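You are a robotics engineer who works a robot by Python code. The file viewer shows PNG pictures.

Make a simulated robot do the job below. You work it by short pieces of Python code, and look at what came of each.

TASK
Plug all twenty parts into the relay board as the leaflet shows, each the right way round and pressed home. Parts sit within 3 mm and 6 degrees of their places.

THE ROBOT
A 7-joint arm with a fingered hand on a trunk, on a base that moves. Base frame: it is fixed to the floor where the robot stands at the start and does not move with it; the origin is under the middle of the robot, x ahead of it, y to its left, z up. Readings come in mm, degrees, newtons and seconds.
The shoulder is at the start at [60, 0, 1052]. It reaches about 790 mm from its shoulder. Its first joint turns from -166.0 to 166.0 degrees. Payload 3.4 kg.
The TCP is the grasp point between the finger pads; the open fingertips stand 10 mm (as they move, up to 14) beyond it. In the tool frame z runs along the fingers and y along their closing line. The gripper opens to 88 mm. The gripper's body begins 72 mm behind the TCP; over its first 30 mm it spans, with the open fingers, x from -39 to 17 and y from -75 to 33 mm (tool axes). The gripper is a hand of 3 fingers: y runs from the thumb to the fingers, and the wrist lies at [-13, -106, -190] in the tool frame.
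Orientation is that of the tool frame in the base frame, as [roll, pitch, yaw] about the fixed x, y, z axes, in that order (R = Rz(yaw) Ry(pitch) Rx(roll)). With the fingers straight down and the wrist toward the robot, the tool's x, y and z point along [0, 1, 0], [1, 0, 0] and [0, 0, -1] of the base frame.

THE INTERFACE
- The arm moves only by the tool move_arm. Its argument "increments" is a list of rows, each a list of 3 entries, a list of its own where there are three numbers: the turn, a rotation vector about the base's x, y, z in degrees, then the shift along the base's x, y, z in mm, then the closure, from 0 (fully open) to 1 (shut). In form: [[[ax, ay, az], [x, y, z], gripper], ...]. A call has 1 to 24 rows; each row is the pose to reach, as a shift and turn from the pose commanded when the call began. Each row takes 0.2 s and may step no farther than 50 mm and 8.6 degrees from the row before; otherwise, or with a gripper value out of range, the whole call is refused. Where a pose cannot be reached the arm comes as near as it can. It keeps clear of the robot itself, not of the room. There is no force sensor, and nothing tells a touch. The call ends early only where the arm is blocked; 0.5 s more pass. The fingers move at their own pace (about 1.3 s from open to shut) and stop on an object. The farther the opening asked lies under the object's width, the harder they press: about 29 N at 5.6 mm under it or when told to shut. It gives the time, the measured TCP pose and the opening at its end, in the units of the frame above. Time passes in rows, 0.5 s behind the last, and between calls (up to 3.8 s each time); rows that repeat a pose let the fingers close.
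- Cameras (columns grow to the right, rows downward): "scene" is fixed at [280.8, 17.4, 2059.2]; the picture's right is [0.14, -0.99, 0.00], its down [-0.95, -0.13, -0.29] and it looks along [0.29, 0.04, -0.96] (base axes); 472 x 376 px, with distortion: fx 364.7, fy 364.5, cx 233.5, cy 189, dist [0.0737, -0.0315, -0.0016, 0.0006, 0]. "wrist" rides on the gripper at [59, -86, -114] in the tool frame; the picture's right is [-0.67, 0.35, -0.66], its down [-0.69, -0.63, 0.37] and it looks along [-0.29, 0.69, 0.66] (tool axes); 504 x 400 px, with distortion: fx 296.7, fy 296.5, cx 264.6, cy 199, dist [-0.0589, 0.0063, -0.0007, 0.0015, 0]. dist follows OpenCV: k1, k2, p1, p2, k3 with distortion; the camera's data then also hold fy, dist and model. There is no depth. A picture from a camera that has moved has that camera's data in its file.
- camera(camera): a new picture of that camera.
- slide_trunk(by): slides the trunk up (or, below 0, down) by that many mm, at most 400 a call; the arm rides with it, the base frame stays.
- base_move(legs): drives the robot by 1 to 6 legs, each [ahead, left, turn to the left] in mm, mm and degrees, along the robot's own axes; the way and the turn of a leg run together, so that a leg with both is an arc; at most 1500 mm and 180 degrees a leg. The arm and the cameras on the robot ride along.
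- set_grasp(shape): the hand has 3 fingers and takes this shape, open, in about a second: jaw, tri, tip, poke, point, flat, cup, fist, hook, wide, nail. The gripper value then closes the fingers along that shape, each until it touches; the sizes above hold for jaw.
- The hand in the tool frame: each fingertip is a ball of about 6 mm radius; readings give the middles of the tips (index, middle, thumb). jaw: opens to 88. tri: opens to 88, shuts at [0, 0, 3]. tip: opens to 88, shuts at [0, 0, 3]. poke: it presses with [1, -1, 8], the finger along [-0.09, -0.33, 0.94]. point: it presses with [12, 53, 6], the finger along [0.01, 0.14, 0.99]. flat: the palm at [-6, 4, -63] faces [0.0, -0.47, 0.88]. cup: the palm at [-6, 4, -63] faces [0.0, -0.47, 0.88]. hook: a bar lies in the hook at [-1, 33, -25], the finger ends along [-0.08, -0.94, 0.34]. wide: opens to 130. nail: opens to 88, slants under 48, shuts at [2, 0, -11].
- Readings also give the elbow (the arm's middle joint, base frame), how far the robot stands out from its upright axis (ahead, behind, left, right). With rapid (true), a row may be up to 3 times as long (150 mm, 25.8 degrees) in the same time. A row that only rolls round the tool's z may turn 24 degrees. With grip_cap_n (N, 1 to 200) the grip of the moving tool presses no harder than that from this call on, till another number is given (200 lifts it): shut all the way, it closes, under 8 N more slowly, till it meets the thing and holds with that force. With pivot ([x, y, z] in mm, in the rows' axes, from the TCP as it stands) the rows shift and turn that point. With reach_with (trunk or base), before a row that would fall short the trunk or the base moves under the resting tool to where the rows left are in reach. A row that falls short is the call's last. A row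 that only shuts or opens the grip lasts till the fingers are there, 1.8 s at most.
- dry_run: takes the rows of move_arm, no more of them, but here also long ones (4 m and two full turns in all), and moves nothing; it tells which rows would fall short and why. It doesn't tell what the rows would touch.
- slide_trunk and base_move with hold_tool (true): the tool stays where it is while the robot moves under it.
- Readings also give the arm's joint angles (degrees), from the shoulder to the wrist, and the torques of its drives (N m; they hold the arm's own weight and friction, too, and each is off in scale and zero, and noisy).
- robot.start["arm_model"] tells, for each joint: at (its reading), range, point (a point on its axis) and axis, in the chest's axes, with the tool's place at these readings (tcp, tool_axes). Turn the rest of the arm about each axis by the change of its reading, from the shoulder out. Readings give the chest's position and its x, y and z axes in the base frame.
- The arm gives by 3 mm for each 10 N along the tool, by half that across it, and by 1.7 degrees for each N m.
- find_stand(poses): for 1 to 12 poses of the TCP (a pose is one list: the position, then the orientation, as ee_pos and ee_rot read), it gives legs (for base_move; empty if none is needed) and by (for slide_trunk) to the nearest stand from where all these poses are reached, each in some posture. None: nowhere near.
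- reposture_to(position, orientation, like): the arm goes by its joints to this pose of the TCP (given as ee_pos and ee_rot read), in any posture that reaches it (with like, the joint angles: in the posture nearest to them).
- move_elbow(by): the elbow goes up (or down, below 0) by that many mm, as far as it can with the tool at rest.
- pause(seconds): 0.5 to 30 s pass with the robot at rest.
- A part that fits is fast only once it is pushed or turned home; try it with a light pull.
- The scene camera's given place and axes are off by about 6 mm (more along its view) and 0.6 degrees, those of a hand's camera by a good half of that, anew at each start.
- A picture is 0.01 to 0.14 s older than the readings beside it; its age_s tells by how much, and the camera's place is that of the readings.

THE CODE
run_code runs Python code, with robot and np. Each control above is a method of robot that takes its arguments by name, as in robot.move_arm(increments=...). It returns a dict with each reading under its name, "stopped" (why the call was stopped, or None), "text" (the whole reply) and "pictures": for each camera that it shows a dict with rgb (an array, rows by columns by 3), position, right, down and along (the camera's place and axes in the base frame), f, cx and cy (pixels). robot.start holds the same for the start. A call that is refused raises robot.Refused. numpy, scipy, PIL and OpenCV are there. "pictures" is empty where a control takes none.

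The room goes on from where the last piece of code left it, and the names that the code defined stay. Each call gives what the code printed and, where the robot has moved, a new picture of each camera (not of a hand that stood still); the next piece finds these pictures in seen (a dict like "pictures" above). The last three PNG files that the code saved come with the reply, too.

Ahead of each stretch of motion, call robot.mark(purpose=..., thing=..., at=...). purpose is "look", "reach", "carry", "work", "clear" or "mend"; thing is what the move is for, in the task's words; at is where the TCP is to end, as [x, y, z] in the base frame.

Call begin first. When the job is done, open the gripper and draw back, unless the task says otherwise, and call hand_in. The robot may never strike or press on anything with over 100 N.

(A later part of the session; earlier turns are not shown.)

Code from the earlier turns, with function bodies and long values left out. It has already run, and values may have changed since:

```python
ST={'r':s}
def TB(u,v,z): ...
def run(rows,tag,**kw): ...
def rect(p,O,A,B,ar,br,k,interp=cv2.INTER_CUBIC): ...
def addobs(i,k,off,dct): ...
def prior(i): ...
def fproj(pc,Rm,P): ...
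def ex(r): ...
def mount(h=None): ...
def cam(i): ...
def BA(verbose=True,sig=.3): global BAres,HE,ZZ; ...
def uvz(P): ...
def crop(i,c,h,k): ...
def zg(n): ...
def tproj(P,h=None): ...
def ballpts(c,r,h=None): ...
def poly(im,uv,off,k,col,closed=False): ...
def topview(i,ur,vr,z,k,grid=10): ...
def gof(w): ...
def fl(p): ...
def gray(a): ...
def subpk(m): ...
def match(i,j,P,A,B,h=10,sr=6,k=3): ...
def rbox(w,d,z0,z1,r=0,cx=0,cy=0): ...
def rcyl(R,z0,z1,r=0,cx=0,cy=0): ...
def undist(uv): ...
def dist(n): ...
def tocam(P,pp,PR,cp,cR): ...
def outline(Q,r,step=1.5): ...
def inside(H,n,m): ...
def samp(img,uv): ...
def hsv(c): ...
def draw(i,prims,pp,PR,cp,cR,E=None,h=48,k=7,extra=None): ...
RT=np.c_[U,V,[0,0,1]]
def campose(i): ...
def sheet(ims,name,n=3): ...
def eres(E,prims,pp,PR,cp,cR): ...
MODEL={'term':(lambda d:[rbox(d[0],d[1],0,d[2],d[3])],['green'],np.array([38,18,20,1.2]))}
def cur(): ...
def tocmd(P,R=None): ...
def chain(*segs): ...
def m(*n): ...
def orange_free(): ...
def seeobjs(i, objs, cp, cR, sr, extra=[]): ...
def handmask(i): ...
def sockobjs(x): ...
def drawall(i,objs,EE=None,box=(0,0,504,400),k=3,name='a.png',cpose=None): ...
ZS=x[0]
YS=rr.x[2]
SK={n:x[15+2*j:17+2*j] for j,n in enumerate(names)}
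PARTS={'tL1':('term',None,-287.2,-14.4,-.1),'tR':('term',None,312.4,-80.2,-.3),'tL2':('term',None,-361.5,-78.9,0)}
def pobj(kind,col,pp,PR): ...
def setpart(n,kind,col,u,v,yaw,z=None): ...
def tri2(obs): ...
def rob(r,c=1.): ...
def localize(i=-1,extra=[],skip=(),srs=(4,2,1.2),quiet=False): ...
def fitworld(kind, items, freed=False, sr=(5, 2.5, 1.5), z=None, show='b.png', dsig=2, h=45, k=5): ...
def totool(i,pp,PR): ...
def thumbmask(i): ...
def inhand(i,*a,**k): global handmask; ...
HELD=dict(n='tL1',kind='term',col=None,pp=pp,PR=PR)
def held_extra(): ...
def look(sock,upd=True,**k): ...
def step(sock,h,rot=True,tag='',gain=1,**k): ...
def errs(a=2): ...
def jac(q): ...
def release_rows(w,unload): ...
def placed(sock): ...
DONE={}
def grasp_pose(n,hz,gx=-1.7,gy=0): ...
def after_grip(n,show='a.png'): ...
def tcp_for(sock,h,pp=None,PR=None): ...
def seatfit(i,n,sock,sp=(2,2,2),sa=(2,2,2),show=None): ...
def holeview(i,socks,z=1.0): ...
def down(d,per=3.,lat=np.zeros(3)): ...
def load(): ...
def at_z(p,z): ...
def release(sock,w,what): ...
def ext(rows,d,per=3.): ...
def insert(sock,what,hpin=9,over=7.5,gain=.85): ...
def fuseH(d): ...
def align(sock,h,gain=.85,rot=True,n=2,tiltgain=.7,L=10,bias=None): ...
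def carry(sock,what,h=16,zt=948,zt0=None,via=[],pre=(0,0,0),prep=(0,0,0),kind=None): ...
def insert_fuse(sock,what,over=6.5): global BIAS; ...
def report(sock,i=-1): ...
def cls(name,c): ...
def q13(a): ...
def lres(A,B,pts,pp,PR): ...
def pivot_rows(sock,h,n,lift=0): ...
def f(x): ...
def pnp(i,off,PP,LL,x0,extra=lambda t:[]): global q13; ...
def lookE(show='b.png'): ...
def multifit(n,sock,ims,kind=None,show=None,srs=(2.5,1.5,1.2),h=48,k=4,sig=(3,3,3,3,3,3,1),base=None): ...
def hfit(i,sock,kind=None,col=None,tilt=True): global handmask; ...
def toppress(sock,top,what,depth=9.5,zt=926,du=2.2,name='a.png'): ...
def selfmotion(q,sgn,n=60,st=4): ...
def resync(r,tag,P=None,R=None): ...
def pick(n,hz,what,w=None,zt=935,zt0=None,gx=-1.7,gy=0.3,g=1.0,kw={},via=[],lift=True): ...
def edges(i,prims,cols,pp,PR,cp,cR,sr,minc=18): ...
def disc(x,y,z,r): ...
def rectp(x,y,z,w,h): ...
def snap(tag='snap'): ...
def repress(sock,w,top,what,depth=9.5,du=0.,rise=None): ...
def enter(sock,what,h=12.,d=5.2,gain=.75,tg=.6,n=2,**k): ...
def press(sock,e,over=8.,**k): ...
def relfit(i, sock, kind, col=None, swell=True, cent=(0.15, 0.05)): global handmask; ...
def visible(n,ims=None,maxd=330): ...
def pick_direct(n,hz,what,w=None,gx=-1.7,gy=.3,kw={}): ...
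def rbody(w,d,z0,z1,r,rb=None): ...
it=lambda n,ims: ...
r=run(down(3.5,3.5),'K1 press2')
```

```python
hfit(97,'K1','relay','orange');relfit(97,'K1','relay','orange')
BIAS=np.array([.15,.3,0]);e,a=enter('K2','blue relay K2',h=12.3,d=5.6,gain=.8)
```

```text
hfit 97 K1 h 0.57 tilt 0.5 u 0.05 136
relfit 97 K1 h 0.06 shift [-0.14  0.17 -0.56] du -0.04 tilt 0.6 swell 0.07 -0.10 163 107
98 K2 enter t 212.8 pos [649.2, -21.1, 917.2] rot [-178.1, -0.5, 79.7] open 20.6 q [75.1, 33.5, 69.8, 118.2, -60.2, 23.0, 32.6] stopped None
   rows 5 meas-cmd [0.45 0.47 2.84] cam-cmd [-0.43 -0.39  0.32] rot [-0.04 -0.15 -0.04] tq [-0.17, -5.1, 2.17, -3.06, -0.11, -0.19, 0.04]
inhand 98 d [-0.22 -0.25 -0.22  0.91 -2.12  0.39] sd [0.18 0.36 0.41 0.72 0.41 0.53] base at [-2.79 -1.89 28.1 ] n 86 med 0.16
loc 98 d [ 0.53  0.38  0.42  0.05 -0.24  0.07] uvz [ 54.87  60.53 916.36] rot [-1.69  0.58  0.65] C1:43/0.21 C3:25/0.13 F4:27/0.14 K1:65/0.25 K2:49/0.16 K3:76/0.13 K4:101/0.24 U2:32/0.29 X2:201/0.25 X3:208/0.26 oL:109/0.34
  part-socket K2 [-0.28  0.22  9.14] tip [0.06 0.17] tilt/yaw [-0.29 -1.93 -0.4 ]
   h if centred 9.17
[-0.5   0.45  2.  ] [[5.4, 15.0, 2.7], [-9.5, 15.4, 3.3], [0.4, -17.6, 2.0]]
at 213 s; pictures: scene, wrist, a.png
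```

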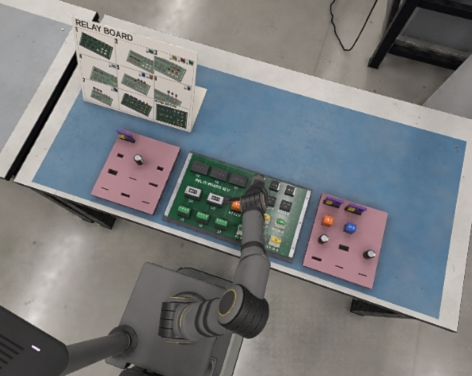

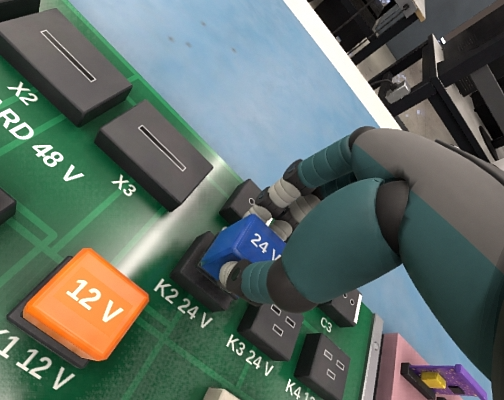

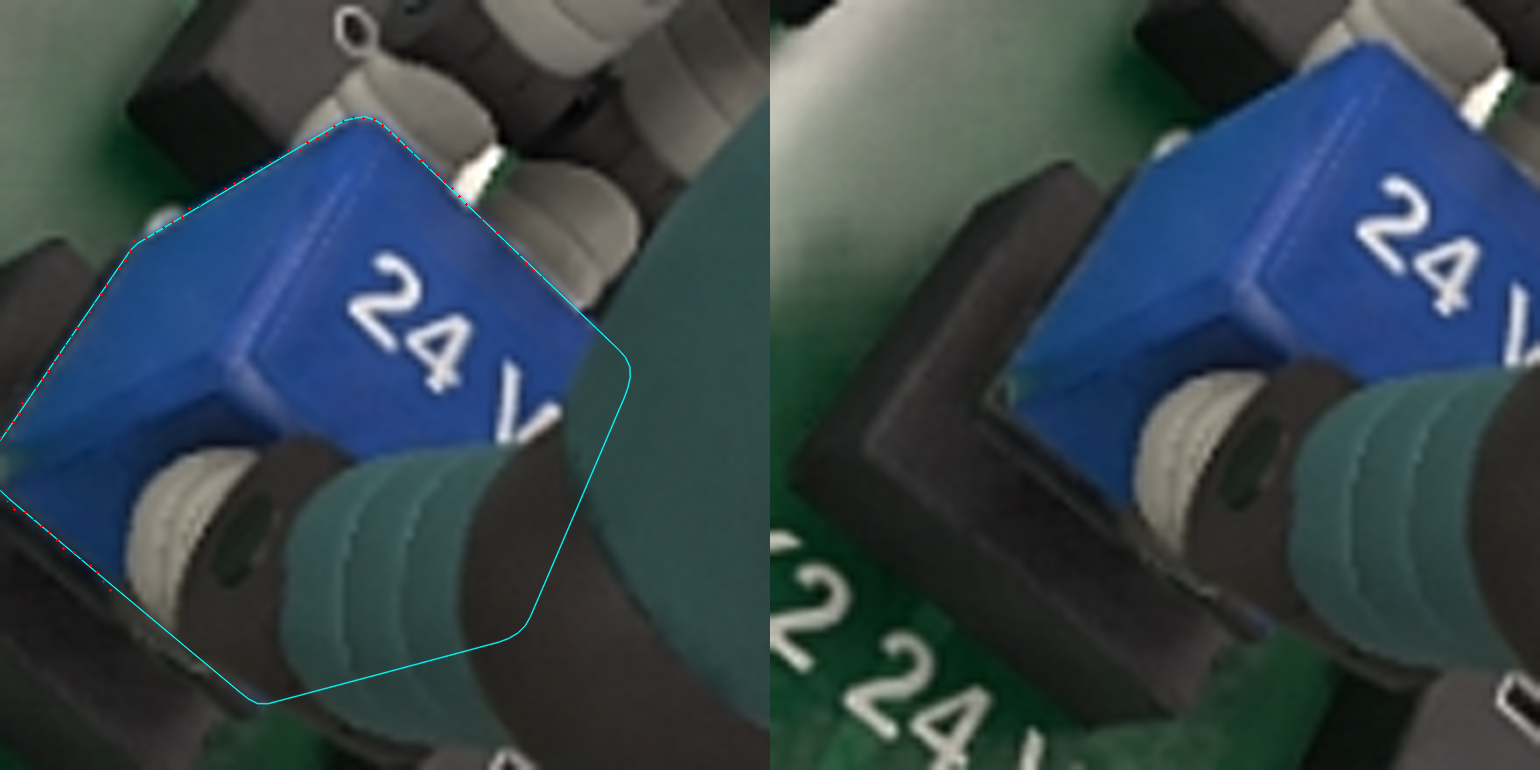

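```python
r=run(down(4,2,RT@[1.1,0,0]),'K2 push');e,a=look('K2',sp=(1,1,.7),sa=(1.5,2,2));print(load(),r['fingertips'])
def finish(sock,e,over=9.,cap=24,lat=(0,0,0)):
    r=run(down(e[2]+over-(load()[2]-ST['z0']),3.2,RT@np.array(lat,float)),sock+' press',grip_cap_n=cap)
    HELD['pp']=HELD['pp']-[0,0,1.5]
    e,a=look(sock,sp=(1,1,2),sa=(1.5,2,2),srs=(6,3,2,1.2));print(load(),r['fingertips']);hfit(-1,sock);relfit(-1,sock,HELD['kind'],HELD['col']);return e,a
if e[2]<7.8 and np.abs(a).max()<3: e,a=finish('K2',e,over=11.)
```

```text
99 K2 push t 213.6 pos [648.7, -23.1, 913.8] rot [-178.2, -0.5, 79.7] open 20.9 q [74.6, 33.6, 68.9, 118.2, -60.7, 22.5, 32.9] stopped None
   rows 2 meas-cmd [ 0.15 -0.45  3.44] cam-cmd [1.11 0.02 1.46] rot [-0.06 -0.25 -0.04] tq [0.78, -4.45, 1.27, -1.79, -0.05, 0.32, -0.07]
inhand 99 d [ 0.05 -0.1  -0.42 -0.25  0.9  -0.13] sd [0.2  0.41 0.47 0.77 0.42 0.54] base at [-2.34 -1.88 27.73] n 86 med 0.11
loc 99 d [-0.14  0.8   0.74  0.06 -0.16  0.1 ] uvz [ 55.81  60.46 913.55] rot [-1.63  0.58  0.64] C1:47/0.22 C3:27/0.15 F4:26/0.13 K1:65/0.31 K2:52/0.15 K3:75/0.13 K4:96/0.22 U2:28/0.42 X2:203/0.22 X3:206/0.24 oL:114/0.34
  part-socket K2 [0.23 0.2  6.7 ] tip [0.41 0.2 ] tilt/yaw [-0.   -1.02 -0.31]
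   h if centred 7.11
[-0.66  0.38  3.19] [[5.4, 15.0, 2.7], [-8.7, 15.1, 2.3], [0.4, -17.6, 2.0]]
100 K2 press t 215.0 pos [649.1, -22.4, 906.7] rot [-178.4, -0.5, 79.6] open 19.3 q [72.3, 33.5, 66.0, 118.4, -62.4, 20.6, 34.8] stopped None
   rows 5 meas-cmd [ 0.55  0.25 10.74] cam-cmd [0.47 0.18 9.17] rot [-0.1  -0.44 -0.14] tq [0.05, -1.05, -2.35, 1.69, -0.13, 1.56, -0.21]
inhand 100 d [-0.12 -1.1  -0.73 -0.68  0.49 -0.3 ] sd [0.25 0.52 0.64 0.91 0.44 0.55] base at [-2.28 -2.69 25.54] n 84 med 0.2
loc 100 d [ 0.07  0.54  0.34  0.03 -0.32  0.08] uvz [ 55.62  60.51 906.25] rot [-1.27  0.57  0.6 ] C1:45/0.18 C3:30/0.15 F4:24/0.11 K1:74/0.88 K2:44/0.16 K3:75/0.13 K4:105/0.19 U2:27/0.54 X2:169/0.20 X3:217/0.24 oL:120/0.39
  part-socket K2 [-0.   -0.34  1.59] tip [ 0.09 -0.16] tilt/yaw [ 1.04 -0.52 -0.09]
   h if centred 1.22
[-0.85  0.43 10.29] [[5.8, 13.8, 2.8], [-10.3, 13.5, 2.2], [0.5, -18.2, 2.6]]
   hfit 100 K2 h 0.67 tilt 0.1 u 0.10 85
relfit 100 K2 h 0.87 shift [-0.07 -0.13 -0.05] du 0.11 tilt 0.1 swell 0.01 -0.00 86 43
at 215 s; pictures: scene, wrist, a.png
```

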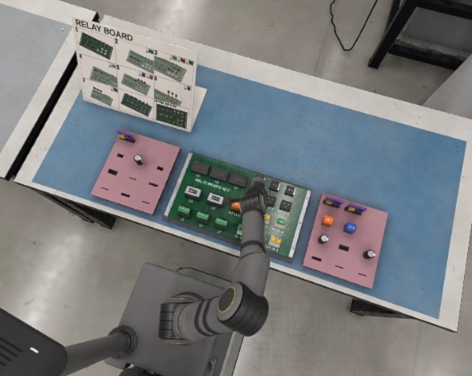

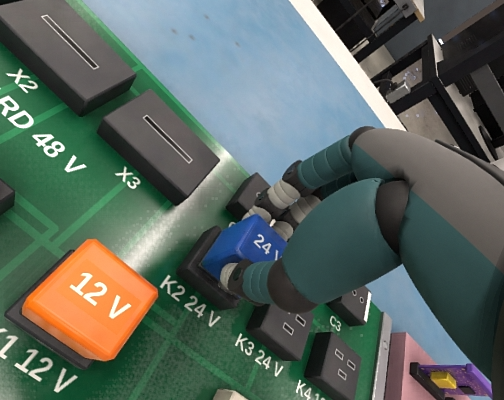

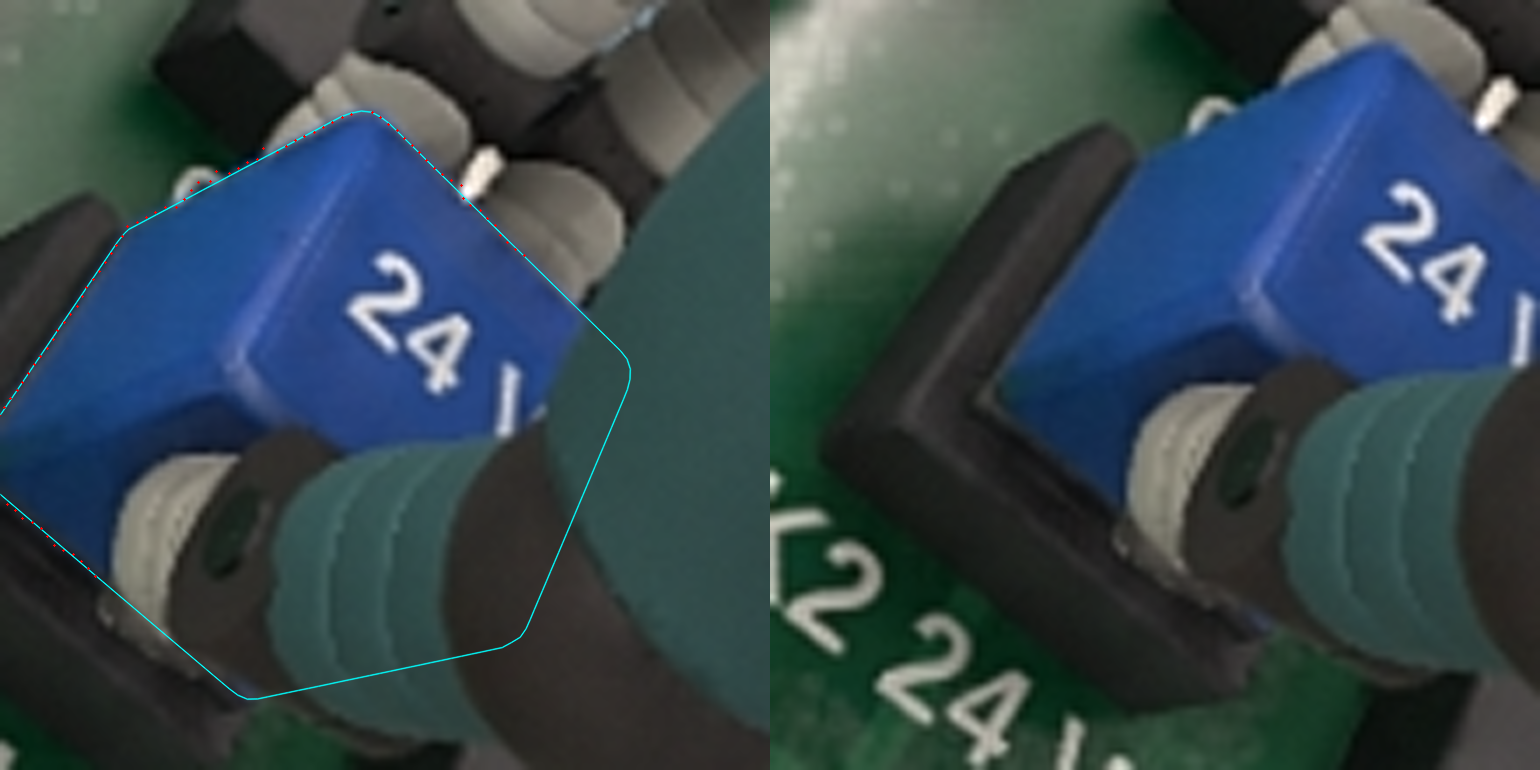

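```python
HELD['kind']='relay';release('K2',42,'blue relay K2')
OFF=RT@[1.2,1.3,-.6]
pick('bR',29.,'blue relay K3',w=42,zt=940,zt0=942,kw=dict(grip_cap_n=14));print(load())
```

```text
101 release K2 t 216.8 pos [649.0, -25.0, 907.3] rot [-178.1, -0.5, 79.7] open 42.1 q [73.5, 33.4, 67.2, 118.5, -61.2, 21.4, 33.4] stopped None
   rows 3 meas-cmd [ 0.45 -2.35  0.35] cam-cmd [ 1.81 -1.27  0.35] rot [-0.04 -0.15 -0.04] tq [0.11, -5.91, 3.11, -3.76, -0.05, -0.35, 0.03]
102 grip bR t 221.2 pos [576.1, -344.1, 890.0] rot [179.8, -0.3, 79.5] open 21.7 q [85.5, 76.3, 75.1, 62.5, -50.8, 51.2, -34.0] stopped None
   rows 14 meas-cmd [ 0.12 -1.17  0.5 ] cam-cmd [-0.94  0.08 -0.63] rot [ 0.26 -0.25  0.22] tq [0.44, -11.88, 5.16, -2.04, 0.15, -0.15, 0.0]
[[5.3, 16.9, 2.7], [-9.8, 16.8, 3.0], [0.1, -17.0, 2.0]]
loc 102 d [-0.06  0.74 -0.04  0.    0.    0.01] uvz [384.56  47.74 889.39] rot [0.19 0.26 0.37] cR1:12/0.71 oR:173/0.20
H0 [-3.15  1.98 29.48]
inhand 102 d [-0.44 -1.94  0.24 -2.2   0.01  0.05] sd [0.17 0.29 0.27 0.47 0.33 0.36] base at [-3.58  1.06 29.62] n 92 med 0.08
[-0.1  -0.5  -0.11]
at 221 s; pictures: scene, wrist, c.png
```

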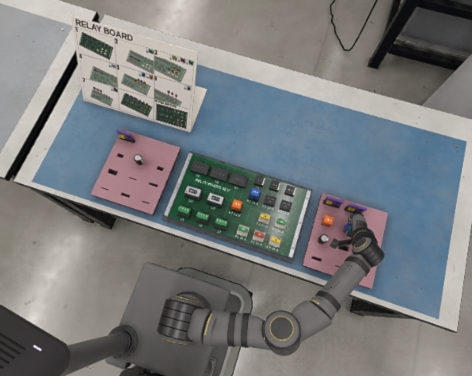

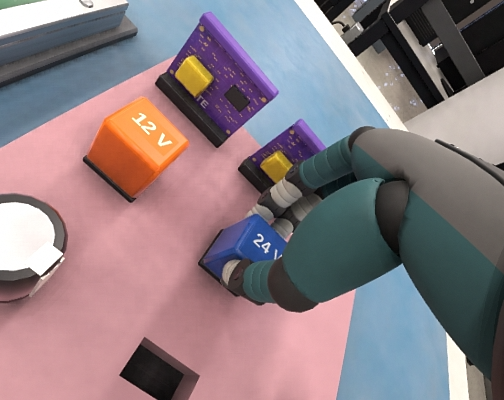

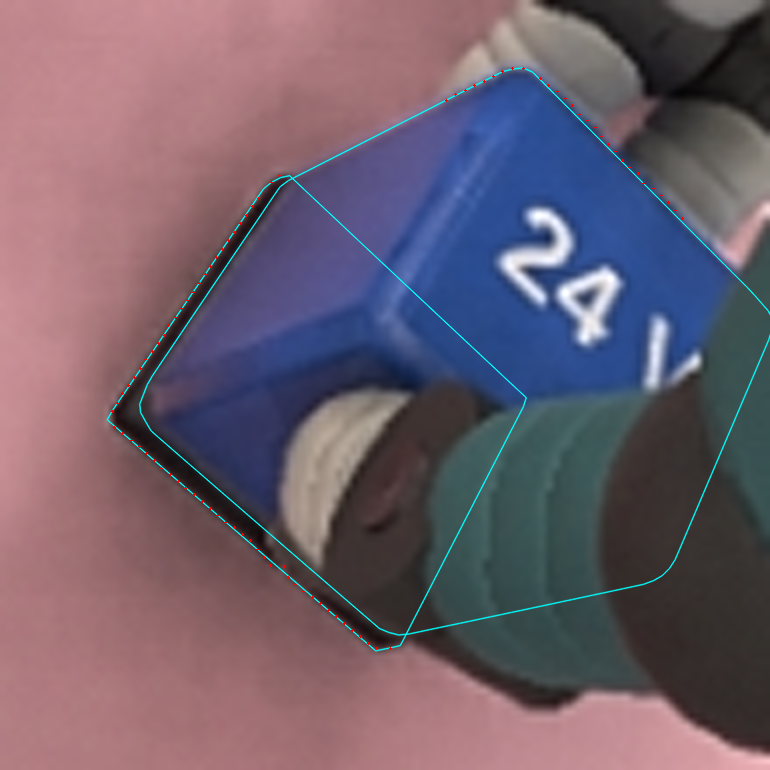

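```python
HELD['kind']='relay2'
e,a=carry('K3','blue relay K3',h=15.5,zt=954,zt0=954,pre=(-1.8,-.3,0));print(load(),ST['r']['fingertips'])
```

```text
103 hover K3 t 224.1 pos [637.3, -73.6, 925.7] rot [-178.5, -0.6, 79.5] open 21.2 q [84.5, 40.5, 74.6, 114.3, -57.4, 27.5, 20.1] stopped None
   rows 12 meas-cmd [0.42 0.29 1.18] cam-cmd [ 0.68  0.67 -1.26] rot [ 0.02 -0.11 -0.28] tq [-0.12, -5.69, 3.84, -3.48, -0.07, -0.49, 0.01]
inhand 103 d [-0.5  -0.71 -0.28 -0.26  1.1  -1.09] sd [0.19 0.33 0.34 0.69 0.46 0.57] base at [-3.69  0.34 29.4 ] n 87 med 0.17
loc 103 d [-0.03  0.55  0.86  0.04 -0.18 -0.  ] uvz [107.89  58.45 925.34] rot [-1.34  0.68  0.45] C1:50/0.52 C2:45/0.14 F4:120/0.26 F5:18/0.14 K1:32/0.87 K2:51/0.25 K3:52/0.17 K4:76/0.19 X2:54/0.34 X3:227/0.23 yL:15/0.22 oL:39/0.73 bL:49/0.32
  part-socket K3 [-1.45  0.53 16.74] tip [-1.67  0.62] tilt/yaw [0.53 1.26 0.89]
   h if centred 16.15
[-1.1   0.32  0.82] [[4.0, 16.0, 3.0], [-9.8, 16.8, 3.0], [-0.8, -16.8, 2.3]]
at 224 s; pictures: scene, wrist, a.png
```

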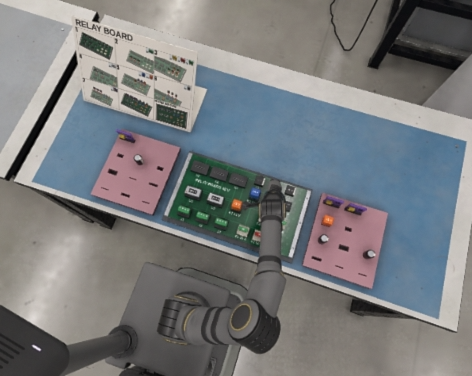

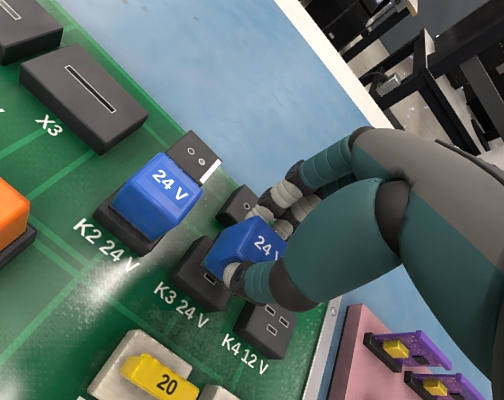

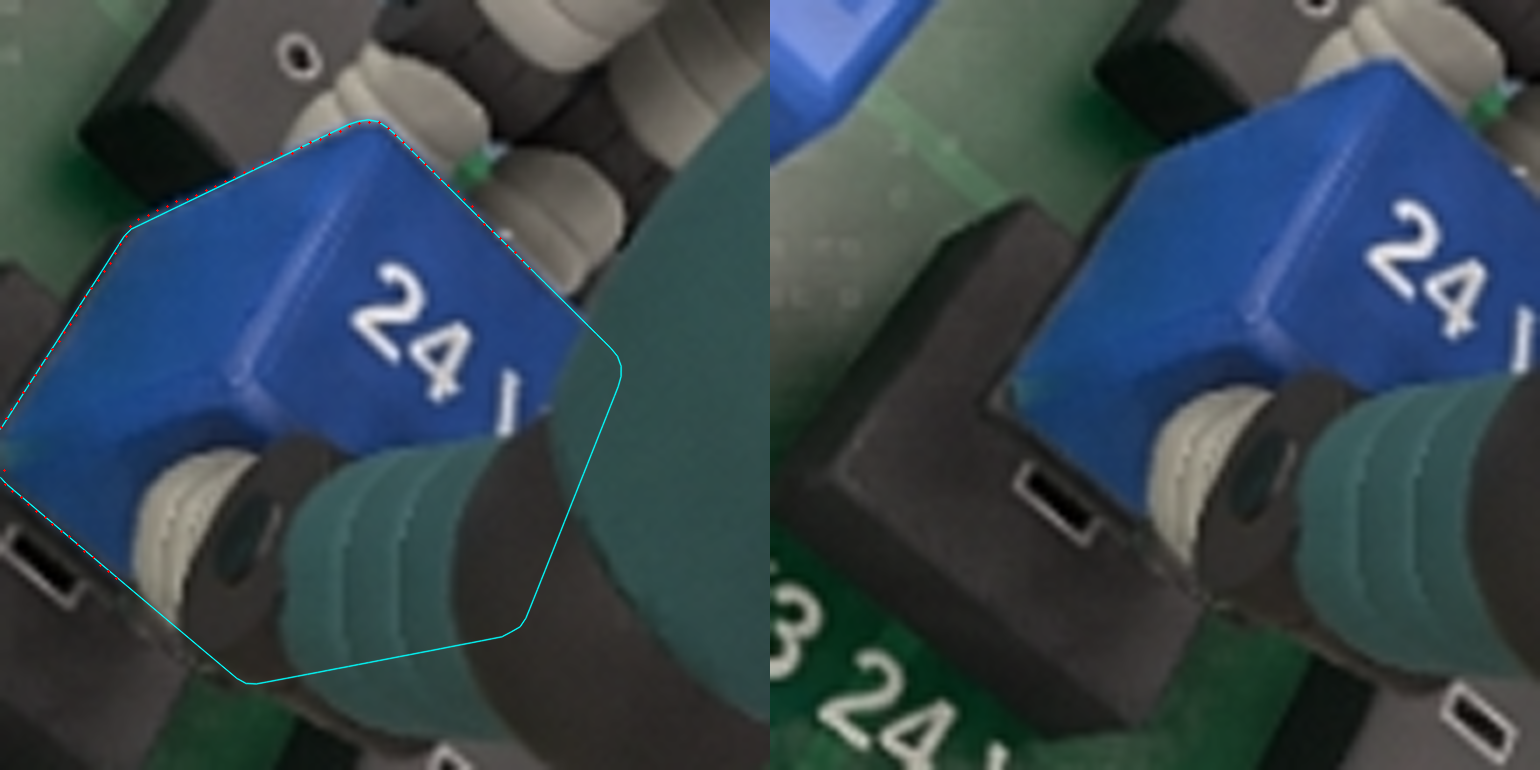

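```python
hfit(103,'K2','relay','blue');relfit(103,'K2','relay','blue')
e,a=enter('K3','blue relay K3',h=12.3,d=6.,gain=.8,tg=.3)
```

```text
hfit 103 K2 h 0.66 tilt 0.2 u 0.06 146
relfit 103 K2 h 0.46 shift [ 0.02 -0.27  0.62] du 0.08 tilt 0.2 swell 0.17 0.07 150 77
104 K3 enter t 225.3 pos [637.5, -75.7, 916.9] rot [-178.4, -0.3, 78.8] open 21.2 q [82.8, 39.7, 71.9, 114.7, -58.8, 25.7, 22.1] stopped None
   rows 5 meas-cmd [ 0.94 -0.65  2.84] cam-cmd [-0.42 -0.47  1.32] rot [ 0.08 -0.18 -0.09] tq [0.02, -5.85, 2.4, -2.44, -0.13, -0.06, 0.0]
inhand 104 d [ 0.21  0.06 -0.45  0.42 -0.68  0.56] sd [0.2  0.38 0.39 0.76 0.44 0.61] base at [-3.79  0.17 28.9 ] n 87 med 0.16
loc 104 d [0.02 0.78 0.38 0.04 0.01 0.02] uvz [109.92  58.26 916.52] rot [-1.69  0.33 -0.31] C1:49/0.31 C2:46/0.08 F4:121/0.28 F5:20/0.13 K1:30/0.42 K2:54/0.24 K3:38/0.16 K4:65/0.18 X2:32/0.37 X3:188/0.16 yL:11/0.19 oL:17/1.34 bL:57/0.26
  part-socket K3 [ 0.88 -0.04  8.44] tip [ 0.84 -0.09] tilt/yaw [-0.25  0.2  -0.41]
   h if centred 9.10
[-0.27  0.23  2.46] [[4.0, 16.0, 3.0], [-9.8, 16.8, 3.0], [0.0, -16.6, 2.5]]
at 225 s; pictures: scene, wrist, a.png
```

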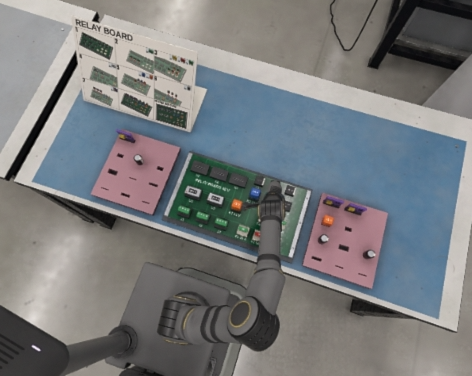

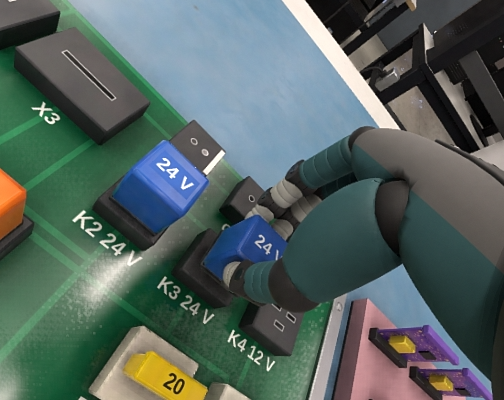

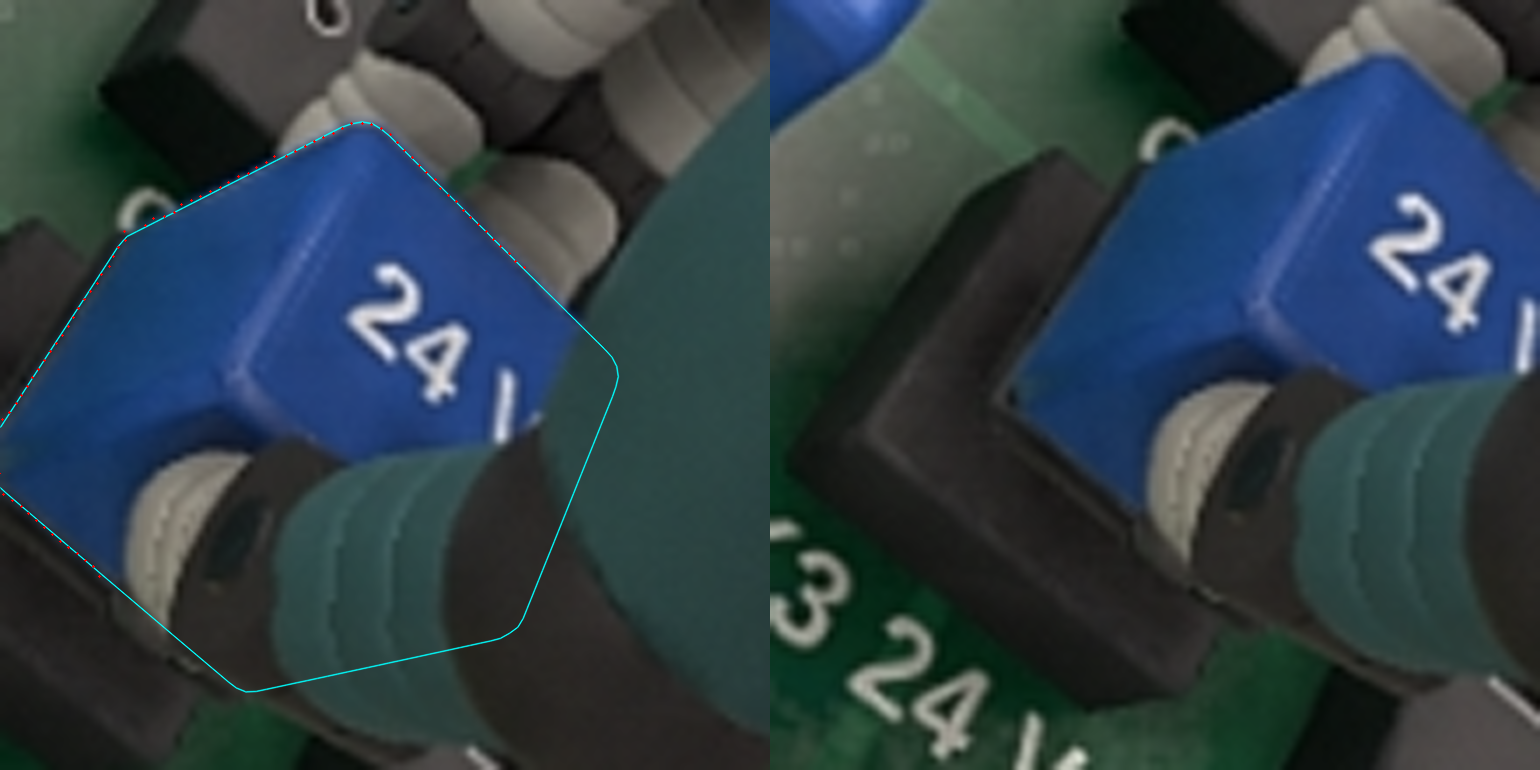

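```python
r=run(down(3.5,1.8,RT@[-.5,.2,0]),'K3 push');e,a=look('K3',sp=(1,1,.7),sa=(1.5,2,2));print(load(),r['fingertips'])
if e[2]<7.6 and np.abs(a).max()<3: e,a=finish('K3',e,over=10.5)
```

```text
105 K3 push t 226.1 pos [637.5, -74.7, 913.5] rot [-178.5, -0.2, 78.9] open 21.7 q [82.2, 39.6, 71.0, 114.9, -59.3, 24.9, 22.6] stopped None
   rows 2 meas-cmd [ 0.65 -0.11  2.94] cam-cmd [-0.52 -0.84  2.08] rot [-0.03 -0.26  0.01] tq [0.04, -4.59, 1.57, -2.25, -0.06, 0.35, -0.1]
inhand 105 d [ 0.18 -0.39 -0.58  0.14 -0.56  0.44] sd [0.22 0.43 0.46 0.8  0.44 0.56] base at [-3.87 -0.31 28.28] n 84 med 0.18
loc 105 d [ 0.05  0.93  0.48 -0.01 -0.08 -0.  ] uvz [109.22  58.26 913.55] rot [-1.41  0.23 -0.2 ] C1:50/0.48 C2:46/0.10 F4:125/0.29 F5:18/0.09 K1:31/0.70 K2:55/0.19 K3:50/0.12 K4:74/0.29 X2:30/0.43 X3:208/0.19 yL:11/0.07 oL:37/1.33 bL:58/0.39
  part-socket K3 [ 0.3  -0.36  6.11] tip [ 0.38 -0.38] tilt/yaw [-0.11 -0.46 -0.72]
   h if centred 5.94
[-0.47  0.03  2.99] [[4.0, 16.0, 3.0], [-9.9, 16.0, 2.6], [0.0, -16.6, 2.5]]
106 K3 press t 227.4 pos [638.4, -74.4, 906.1] rot [-178.5, -0.1, 79.1] open 20.1 q [80.2, 39.8, 68.7, 114.8, -60.5, 23.6, 23.6] stopped None
   rows 5 meas-cmd [1.55 0.19 9.98] cam-cmd [ 0.84 -1.23  9.68] rot [-0.13 -0.24  0.21] tq [-0.11, -2.35, -1.52, 0.76, -0.1, 1.13, -0.03]
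inhand 106 d [-0.26 -1.25 -0.91  0.02 -0.06  0.49] sd [0.25 0.51 0.58 0.92 0.46 0.56] base at [-4.15 -1.6  25.87] n 81 med 0.18
loc 106 d [ 0.12  1.31  0.23  0.06  0.   -0.08] uvz [108.67  59.37 906.19] rot [-1.44  0.22 -0.12] C1:47/0.39 C2:49/0.15 F4:124/0.24 F5:13/0.12 K1:27/0.58 K2:58/0.20 K3:41/0.12 K4:77/0.31 X2:19/0.37 X3:227/0.18 yL:10/0.22 oL:24/1.58 bL:59/0.26
  part-socket K3 [ 0.04 -0.5   1.19] tip [ 0.14 -0.53] tilt/yaw [-0.16 -0.55 -1.12]
   h if centred 0.70
[-1.02  1.14 10.06] [[1.8, 14.8, 1.8], [-8.5, 13.9, 1.9], [-0.1, -16.9, 2.5]]
   hfit 106 K3 h 0.76 tilt 0.0 u 0.09 81
relfit 106 K3 h 1.00 shift [-0.06 -0.22  0.01] du 0.08 tilt -0.0 swell -0.04 0.03 81 38
at 227 s; pictures: scene, wrist, a.png
```

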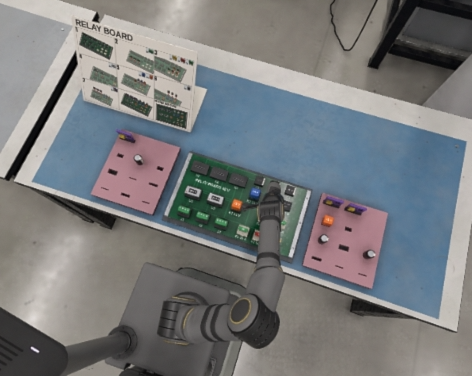

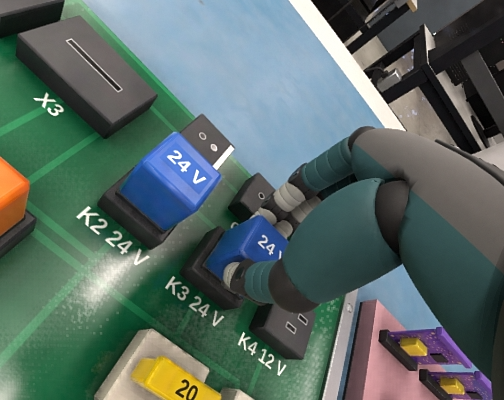

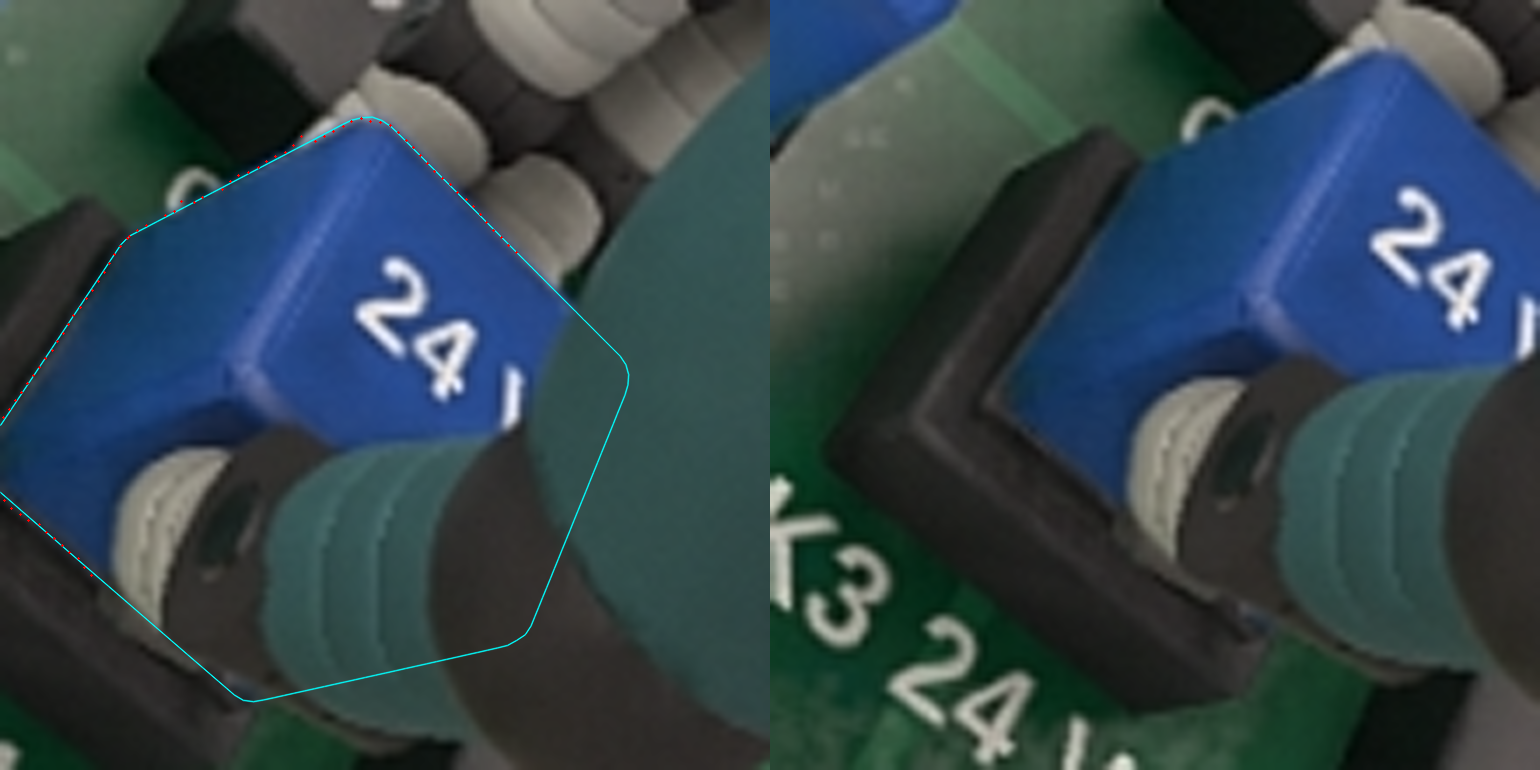

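```python
SEAT={'relay':.6,'dc2':.25}
def placed(sock):
    n=HELD['n'];setpart(n,HELD['kind'],HELD['col'],*SK[sock],YS,z=ZS+SEAT.get(HELD['kind'],0));DONE[sock]=n
for s in ['K1','K2','U1','U2']:
    n=DONE[s];setpart(n,PARTS[n][0],PARTS[n][1],*SK[s],YS,z=ZS+SEAT[PARTS[n][0]])
HELD['kind']='relay';release('K3',42,'blue relay K3')
OFF=RT@[.2,.4,-.2]
pick('oR',29.,'orange relay K4',w=42,zt=938,zt0=940,kw=dict(grip_cap_n=14));print(load())
```

```text
Traceback (most recent call last):
  File "code24", line 12, in setpart
    PARTS[n]=(kind,col,u,v,yaw);OBJ[n]=pobj(kind,col,TB(u,v,ZP if z is None else z),RT@Rz(yaw))
                                       ~~~~^^^^^^^^^^^^^^^^^^^^^^^^^^^^^^^^^^^^^^^^^^^^^^^^^^^^
  File "code24", line 10, in pobj
    fn,cols,d=MODEL[kind];return (fn(d),[col if c=='col' else c for c in cols],pp,PR)
                                  ~~^^^
  File "code95", line 13, in <lambda>
    MODEL['dc2']=(lambda d:[rbox(d[0],d[1],0,d[2],0),rectp(0,0,d[3],d[4],d[5]),disc(d[6],d[7],d[3],d[8])],['any','d_black','d_red'],np.array([49.56,25.46,14.8,15.3,27.6,13.8,-19.8,-7.9,2.0]))
                                                                               ~~~~^^^^^^^^^^^^^^^^^^^^^
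  File "code95", line 11, in disc
    def disc(x,y,z,r): return (np.c_[x+r*np.cos(a_),y+r*np.sin(a_),z+0*a_],0)
                                         ~~~~~~^^^^
TypeError: ufunc 'cos' not supported for the input types, and the inputs could not be safely coerced to any supported types according to the casting rule ''safe''
at 227 s; pictures: none, as the robot has not moved
```

```python
def disc(x,y,z,r):
    t=np.linspace(0,2*np.pi,20,endpoint=False);return (np.c_[x+r*np.cos(t),y+r*np.sin(t),z+0*t],0)
for s in ['K1','K2','U1','U2']:
    n=DONE[s];setpart(n,PARTS[n][0],PARTS[n][1],*SK[s],YS,z=ZS+SEAT[PARTS[n][0]])
HELD['kind']='relay';release('K3',42,'blue relay K3')
OFF=RT@[.2,.4,-.2]
pick('oR',29.,'orange relay K4',w=42,zt=938,zt0=940,kw=dict(grip_cap_n=14));print(load())
```

```text
107 release K3 t 229.2 pos [637.5, -75.5, 907.4] rot [-178.3, -0.3, 78.8] open 42.1 q [81.2, 39.5, 69.5, 115.1, -59.7, 24.0, 23.1] stopped None
   rows 3 meas-cmd [ 0.65 -0.91  0.51] cam-cmd [-0.97 -1.28 -1.34] rot [ 0.1  -0.09 -0.09] tq [0.14, -6.25, 3.72, -3.61, -0.04, -0.37, 0.02]
108 grip oR t 233.4 pos [592.0, -272.2, 890.3] rot [179.9, 0.0, 79.0] open 21.3 q [90.7, 67.8, 72.7, 84.6, -54.2, 40.3, -18.4] stopped None
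   rows 11 meas-cmd [ 1.52 -1.68  1.2 ] cam-cmd [ 1.4  -1.7   0.13] rot [-0.02 -0.1  -0.28] tq [0.2, -9.91, 5.58, -2.26, 0.14, -0.36, 0.01]
[[5.6, 16.4, 2.7], [-10.2, 17.4, 3.4], [0.1, -17.3, 1.7]]
loc 108 d [ 0.48  0.97  0.41  0.04  0.08 -0.02] uvz [311.17  51.08 890.17] rot [ 0.07  0.02 -0.11] C3:90/0.10 K4:110/0.14 cR1:97/0.28
H0 [-1.57 -1.37 30.27]
inhand 108 d [ 0.46 -0.32  0.06  0.14  0.22 -0.36] sd [0.15 0.27 0.27 0.45 0.35 0.38] base at [-1.01 -1.74 30.33] n 104 med 0.06
[0.35 2.04 1.07]
at 233 s; pictures: scene, wrist, c.png
```

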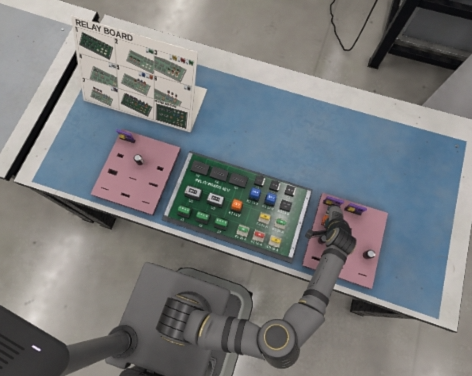

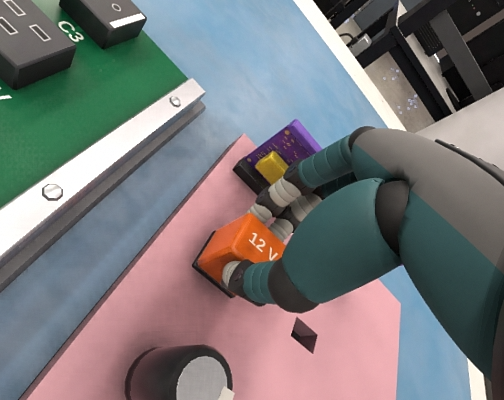

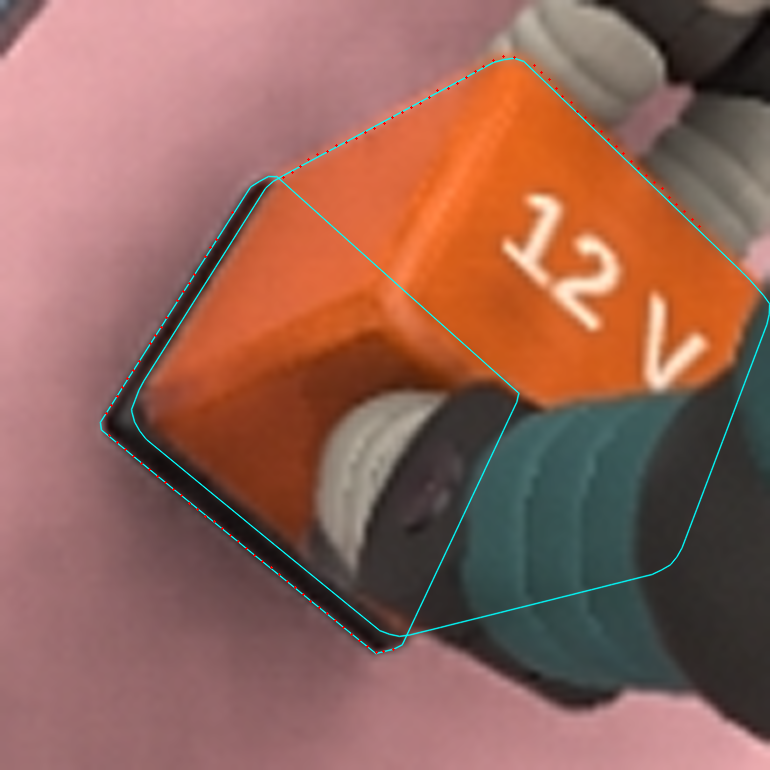

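```python
HELD['kind']='relay2';BIAS=np.array([.15,.35,0])
e,a=carry('K4','orange relay K4',h=15.5,zt=945,zt0=943,pre=(0,0,0));print(load(),ST['r']['fingertips']);hfit(-1,'K3','relay','blue');relfit(-1,'K3','relay','blue')
```

```text
109 hover K4 t 235.5 pos [628.6, -132.9, 926.4] rot [179.9, 0.0, 79.0] open 20.8 q [89.0, 47.0, 74.5, 108.7, -56.9, 29.4, 10.0] stopped None
   rows 8 meas-cmd [ 0.64 -2.33  1.2 ] cam-cmd [ 1.7  -1.98  0.24] rot [-0.02 -0.03  0.34] tq [-0.24, -6.58, 4.41, -3.68, -0.04, -0.51, 0.01]
inhand 109 d [ 0.34  0.18  0.05 -1.04 -1.24 -0.25] sd [0.17 0.32 0.34 0.64 0.42 0.48] base at [-1.36 -1.   30.37] n 97 med 0.16
loc 109 d [-1.    1.72  0.27 -0.03 -0.09 -0.02] uvz [166.73  60.13 926.19] rot [ 0.23 -0.06 -0.18] C1:101/0.26 C2:51/0.34 C3:53/0.13 F4:135/0.38 F5:89/0.26 K2:74/0.26 K3:59/0.29 K4:53/0.39 X3:62/0.12 gL1:14/0.29 bL:42/0.38 bR:57/0.36
  part-socket K4 [ 0.44  1.67 16.65] tip [0.67 1.88] tilt/yaw [ 1.19 -1.32  0.57]
   h if centred 19.05
[0.39 0.25 0.99] [[5.6, 16.4, 2.7], [-10.2, 17.4, 3.4], [0.1, -17.3, 1.7]]
   hfit 109 K3 h 0.59 tilt 0.0 u -0.06 172
relfit 109 K3 h 0.52 shift [-0.11 -0.22  0.4 ] du 0.02 tilt 0.1 swell 0.18 0.03 172 84
at 235 s; pictures: scene, wrist, a.png
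```

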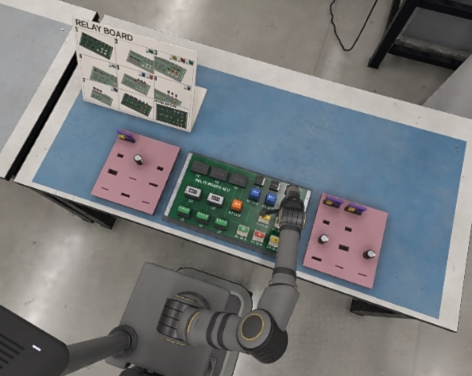

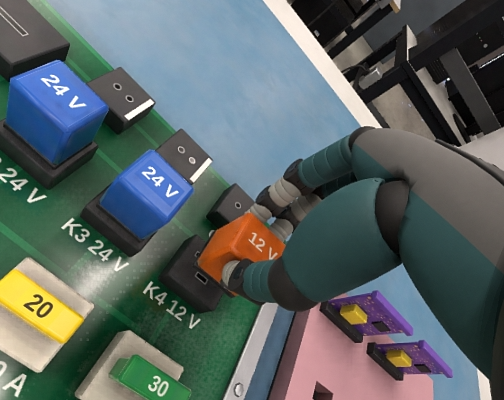

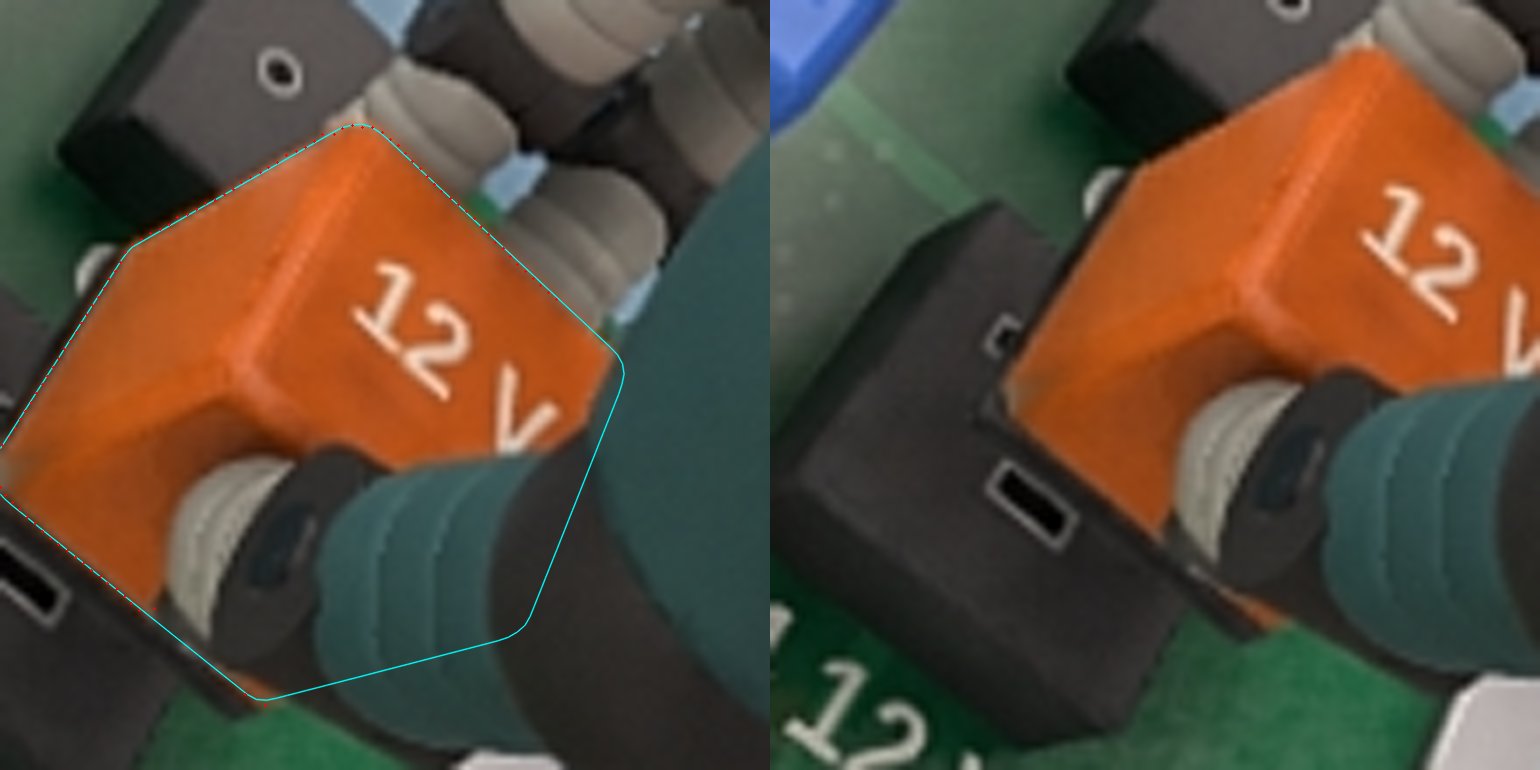

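```python
e,a=enter('K4','orange relay K4',h=12.3,d=6.,gain=.8,tg=.4)
```

```text
110 K4 enter t 237.0 pos [628.2, -132.0, 917.0] rot [-180.0, -0.7, 78.2] open 21.5 q [88.0, 47.2, 72.6, 108.9, -57.4, 28.1, 11.2] stopped None
   rows 5 meas-cmd [ 1.1  -1.63  2.15] cam-cmd [ 0.66 -1.66  1.99] rot [ 0.07 -0.44  0.11] tq [0.58, -6.48, 3.01, -1.86, 0.02, 0.01, 0.04]
inhand 110 d [ 0.01  0.3  -0.11  1.24 -0.83  0.87] sd [0.18 0.37 0.39 0.74 0.41 0.46] base at [-1.72 -1.31 30.22] n 98 med 0.12
loc 110 d [-0.17  1.48  0.14  0.02 -0.08 -0.04] uvz [166.34  59.74 917.06] rot [ 0.04  0.71 -0.96] C1:104/0.31 C2:47/0.23 C3:50/0.13 F4:139/0.47 F5:91/0.28 K2:82/0.23 K3:60/0.26 K4:42/0.25 X3:52/0.14 gL1:13/0.19 bL:42/0.54 bR:67/0.33
  part-socket K4 [-0.01  0.84  7.66] tip [0.23 0.79] tilt/yaw [-0.26 -1.37 -1.04]
   h if centred 8.62
[0.03 0.73 2.21] [[4.9, 16.1, 2.5], [-10.6, 16.4, 2.8], [0.3, -16.8, 2.2]]
at 237 s; pictures: scene, wrist, a.png
```

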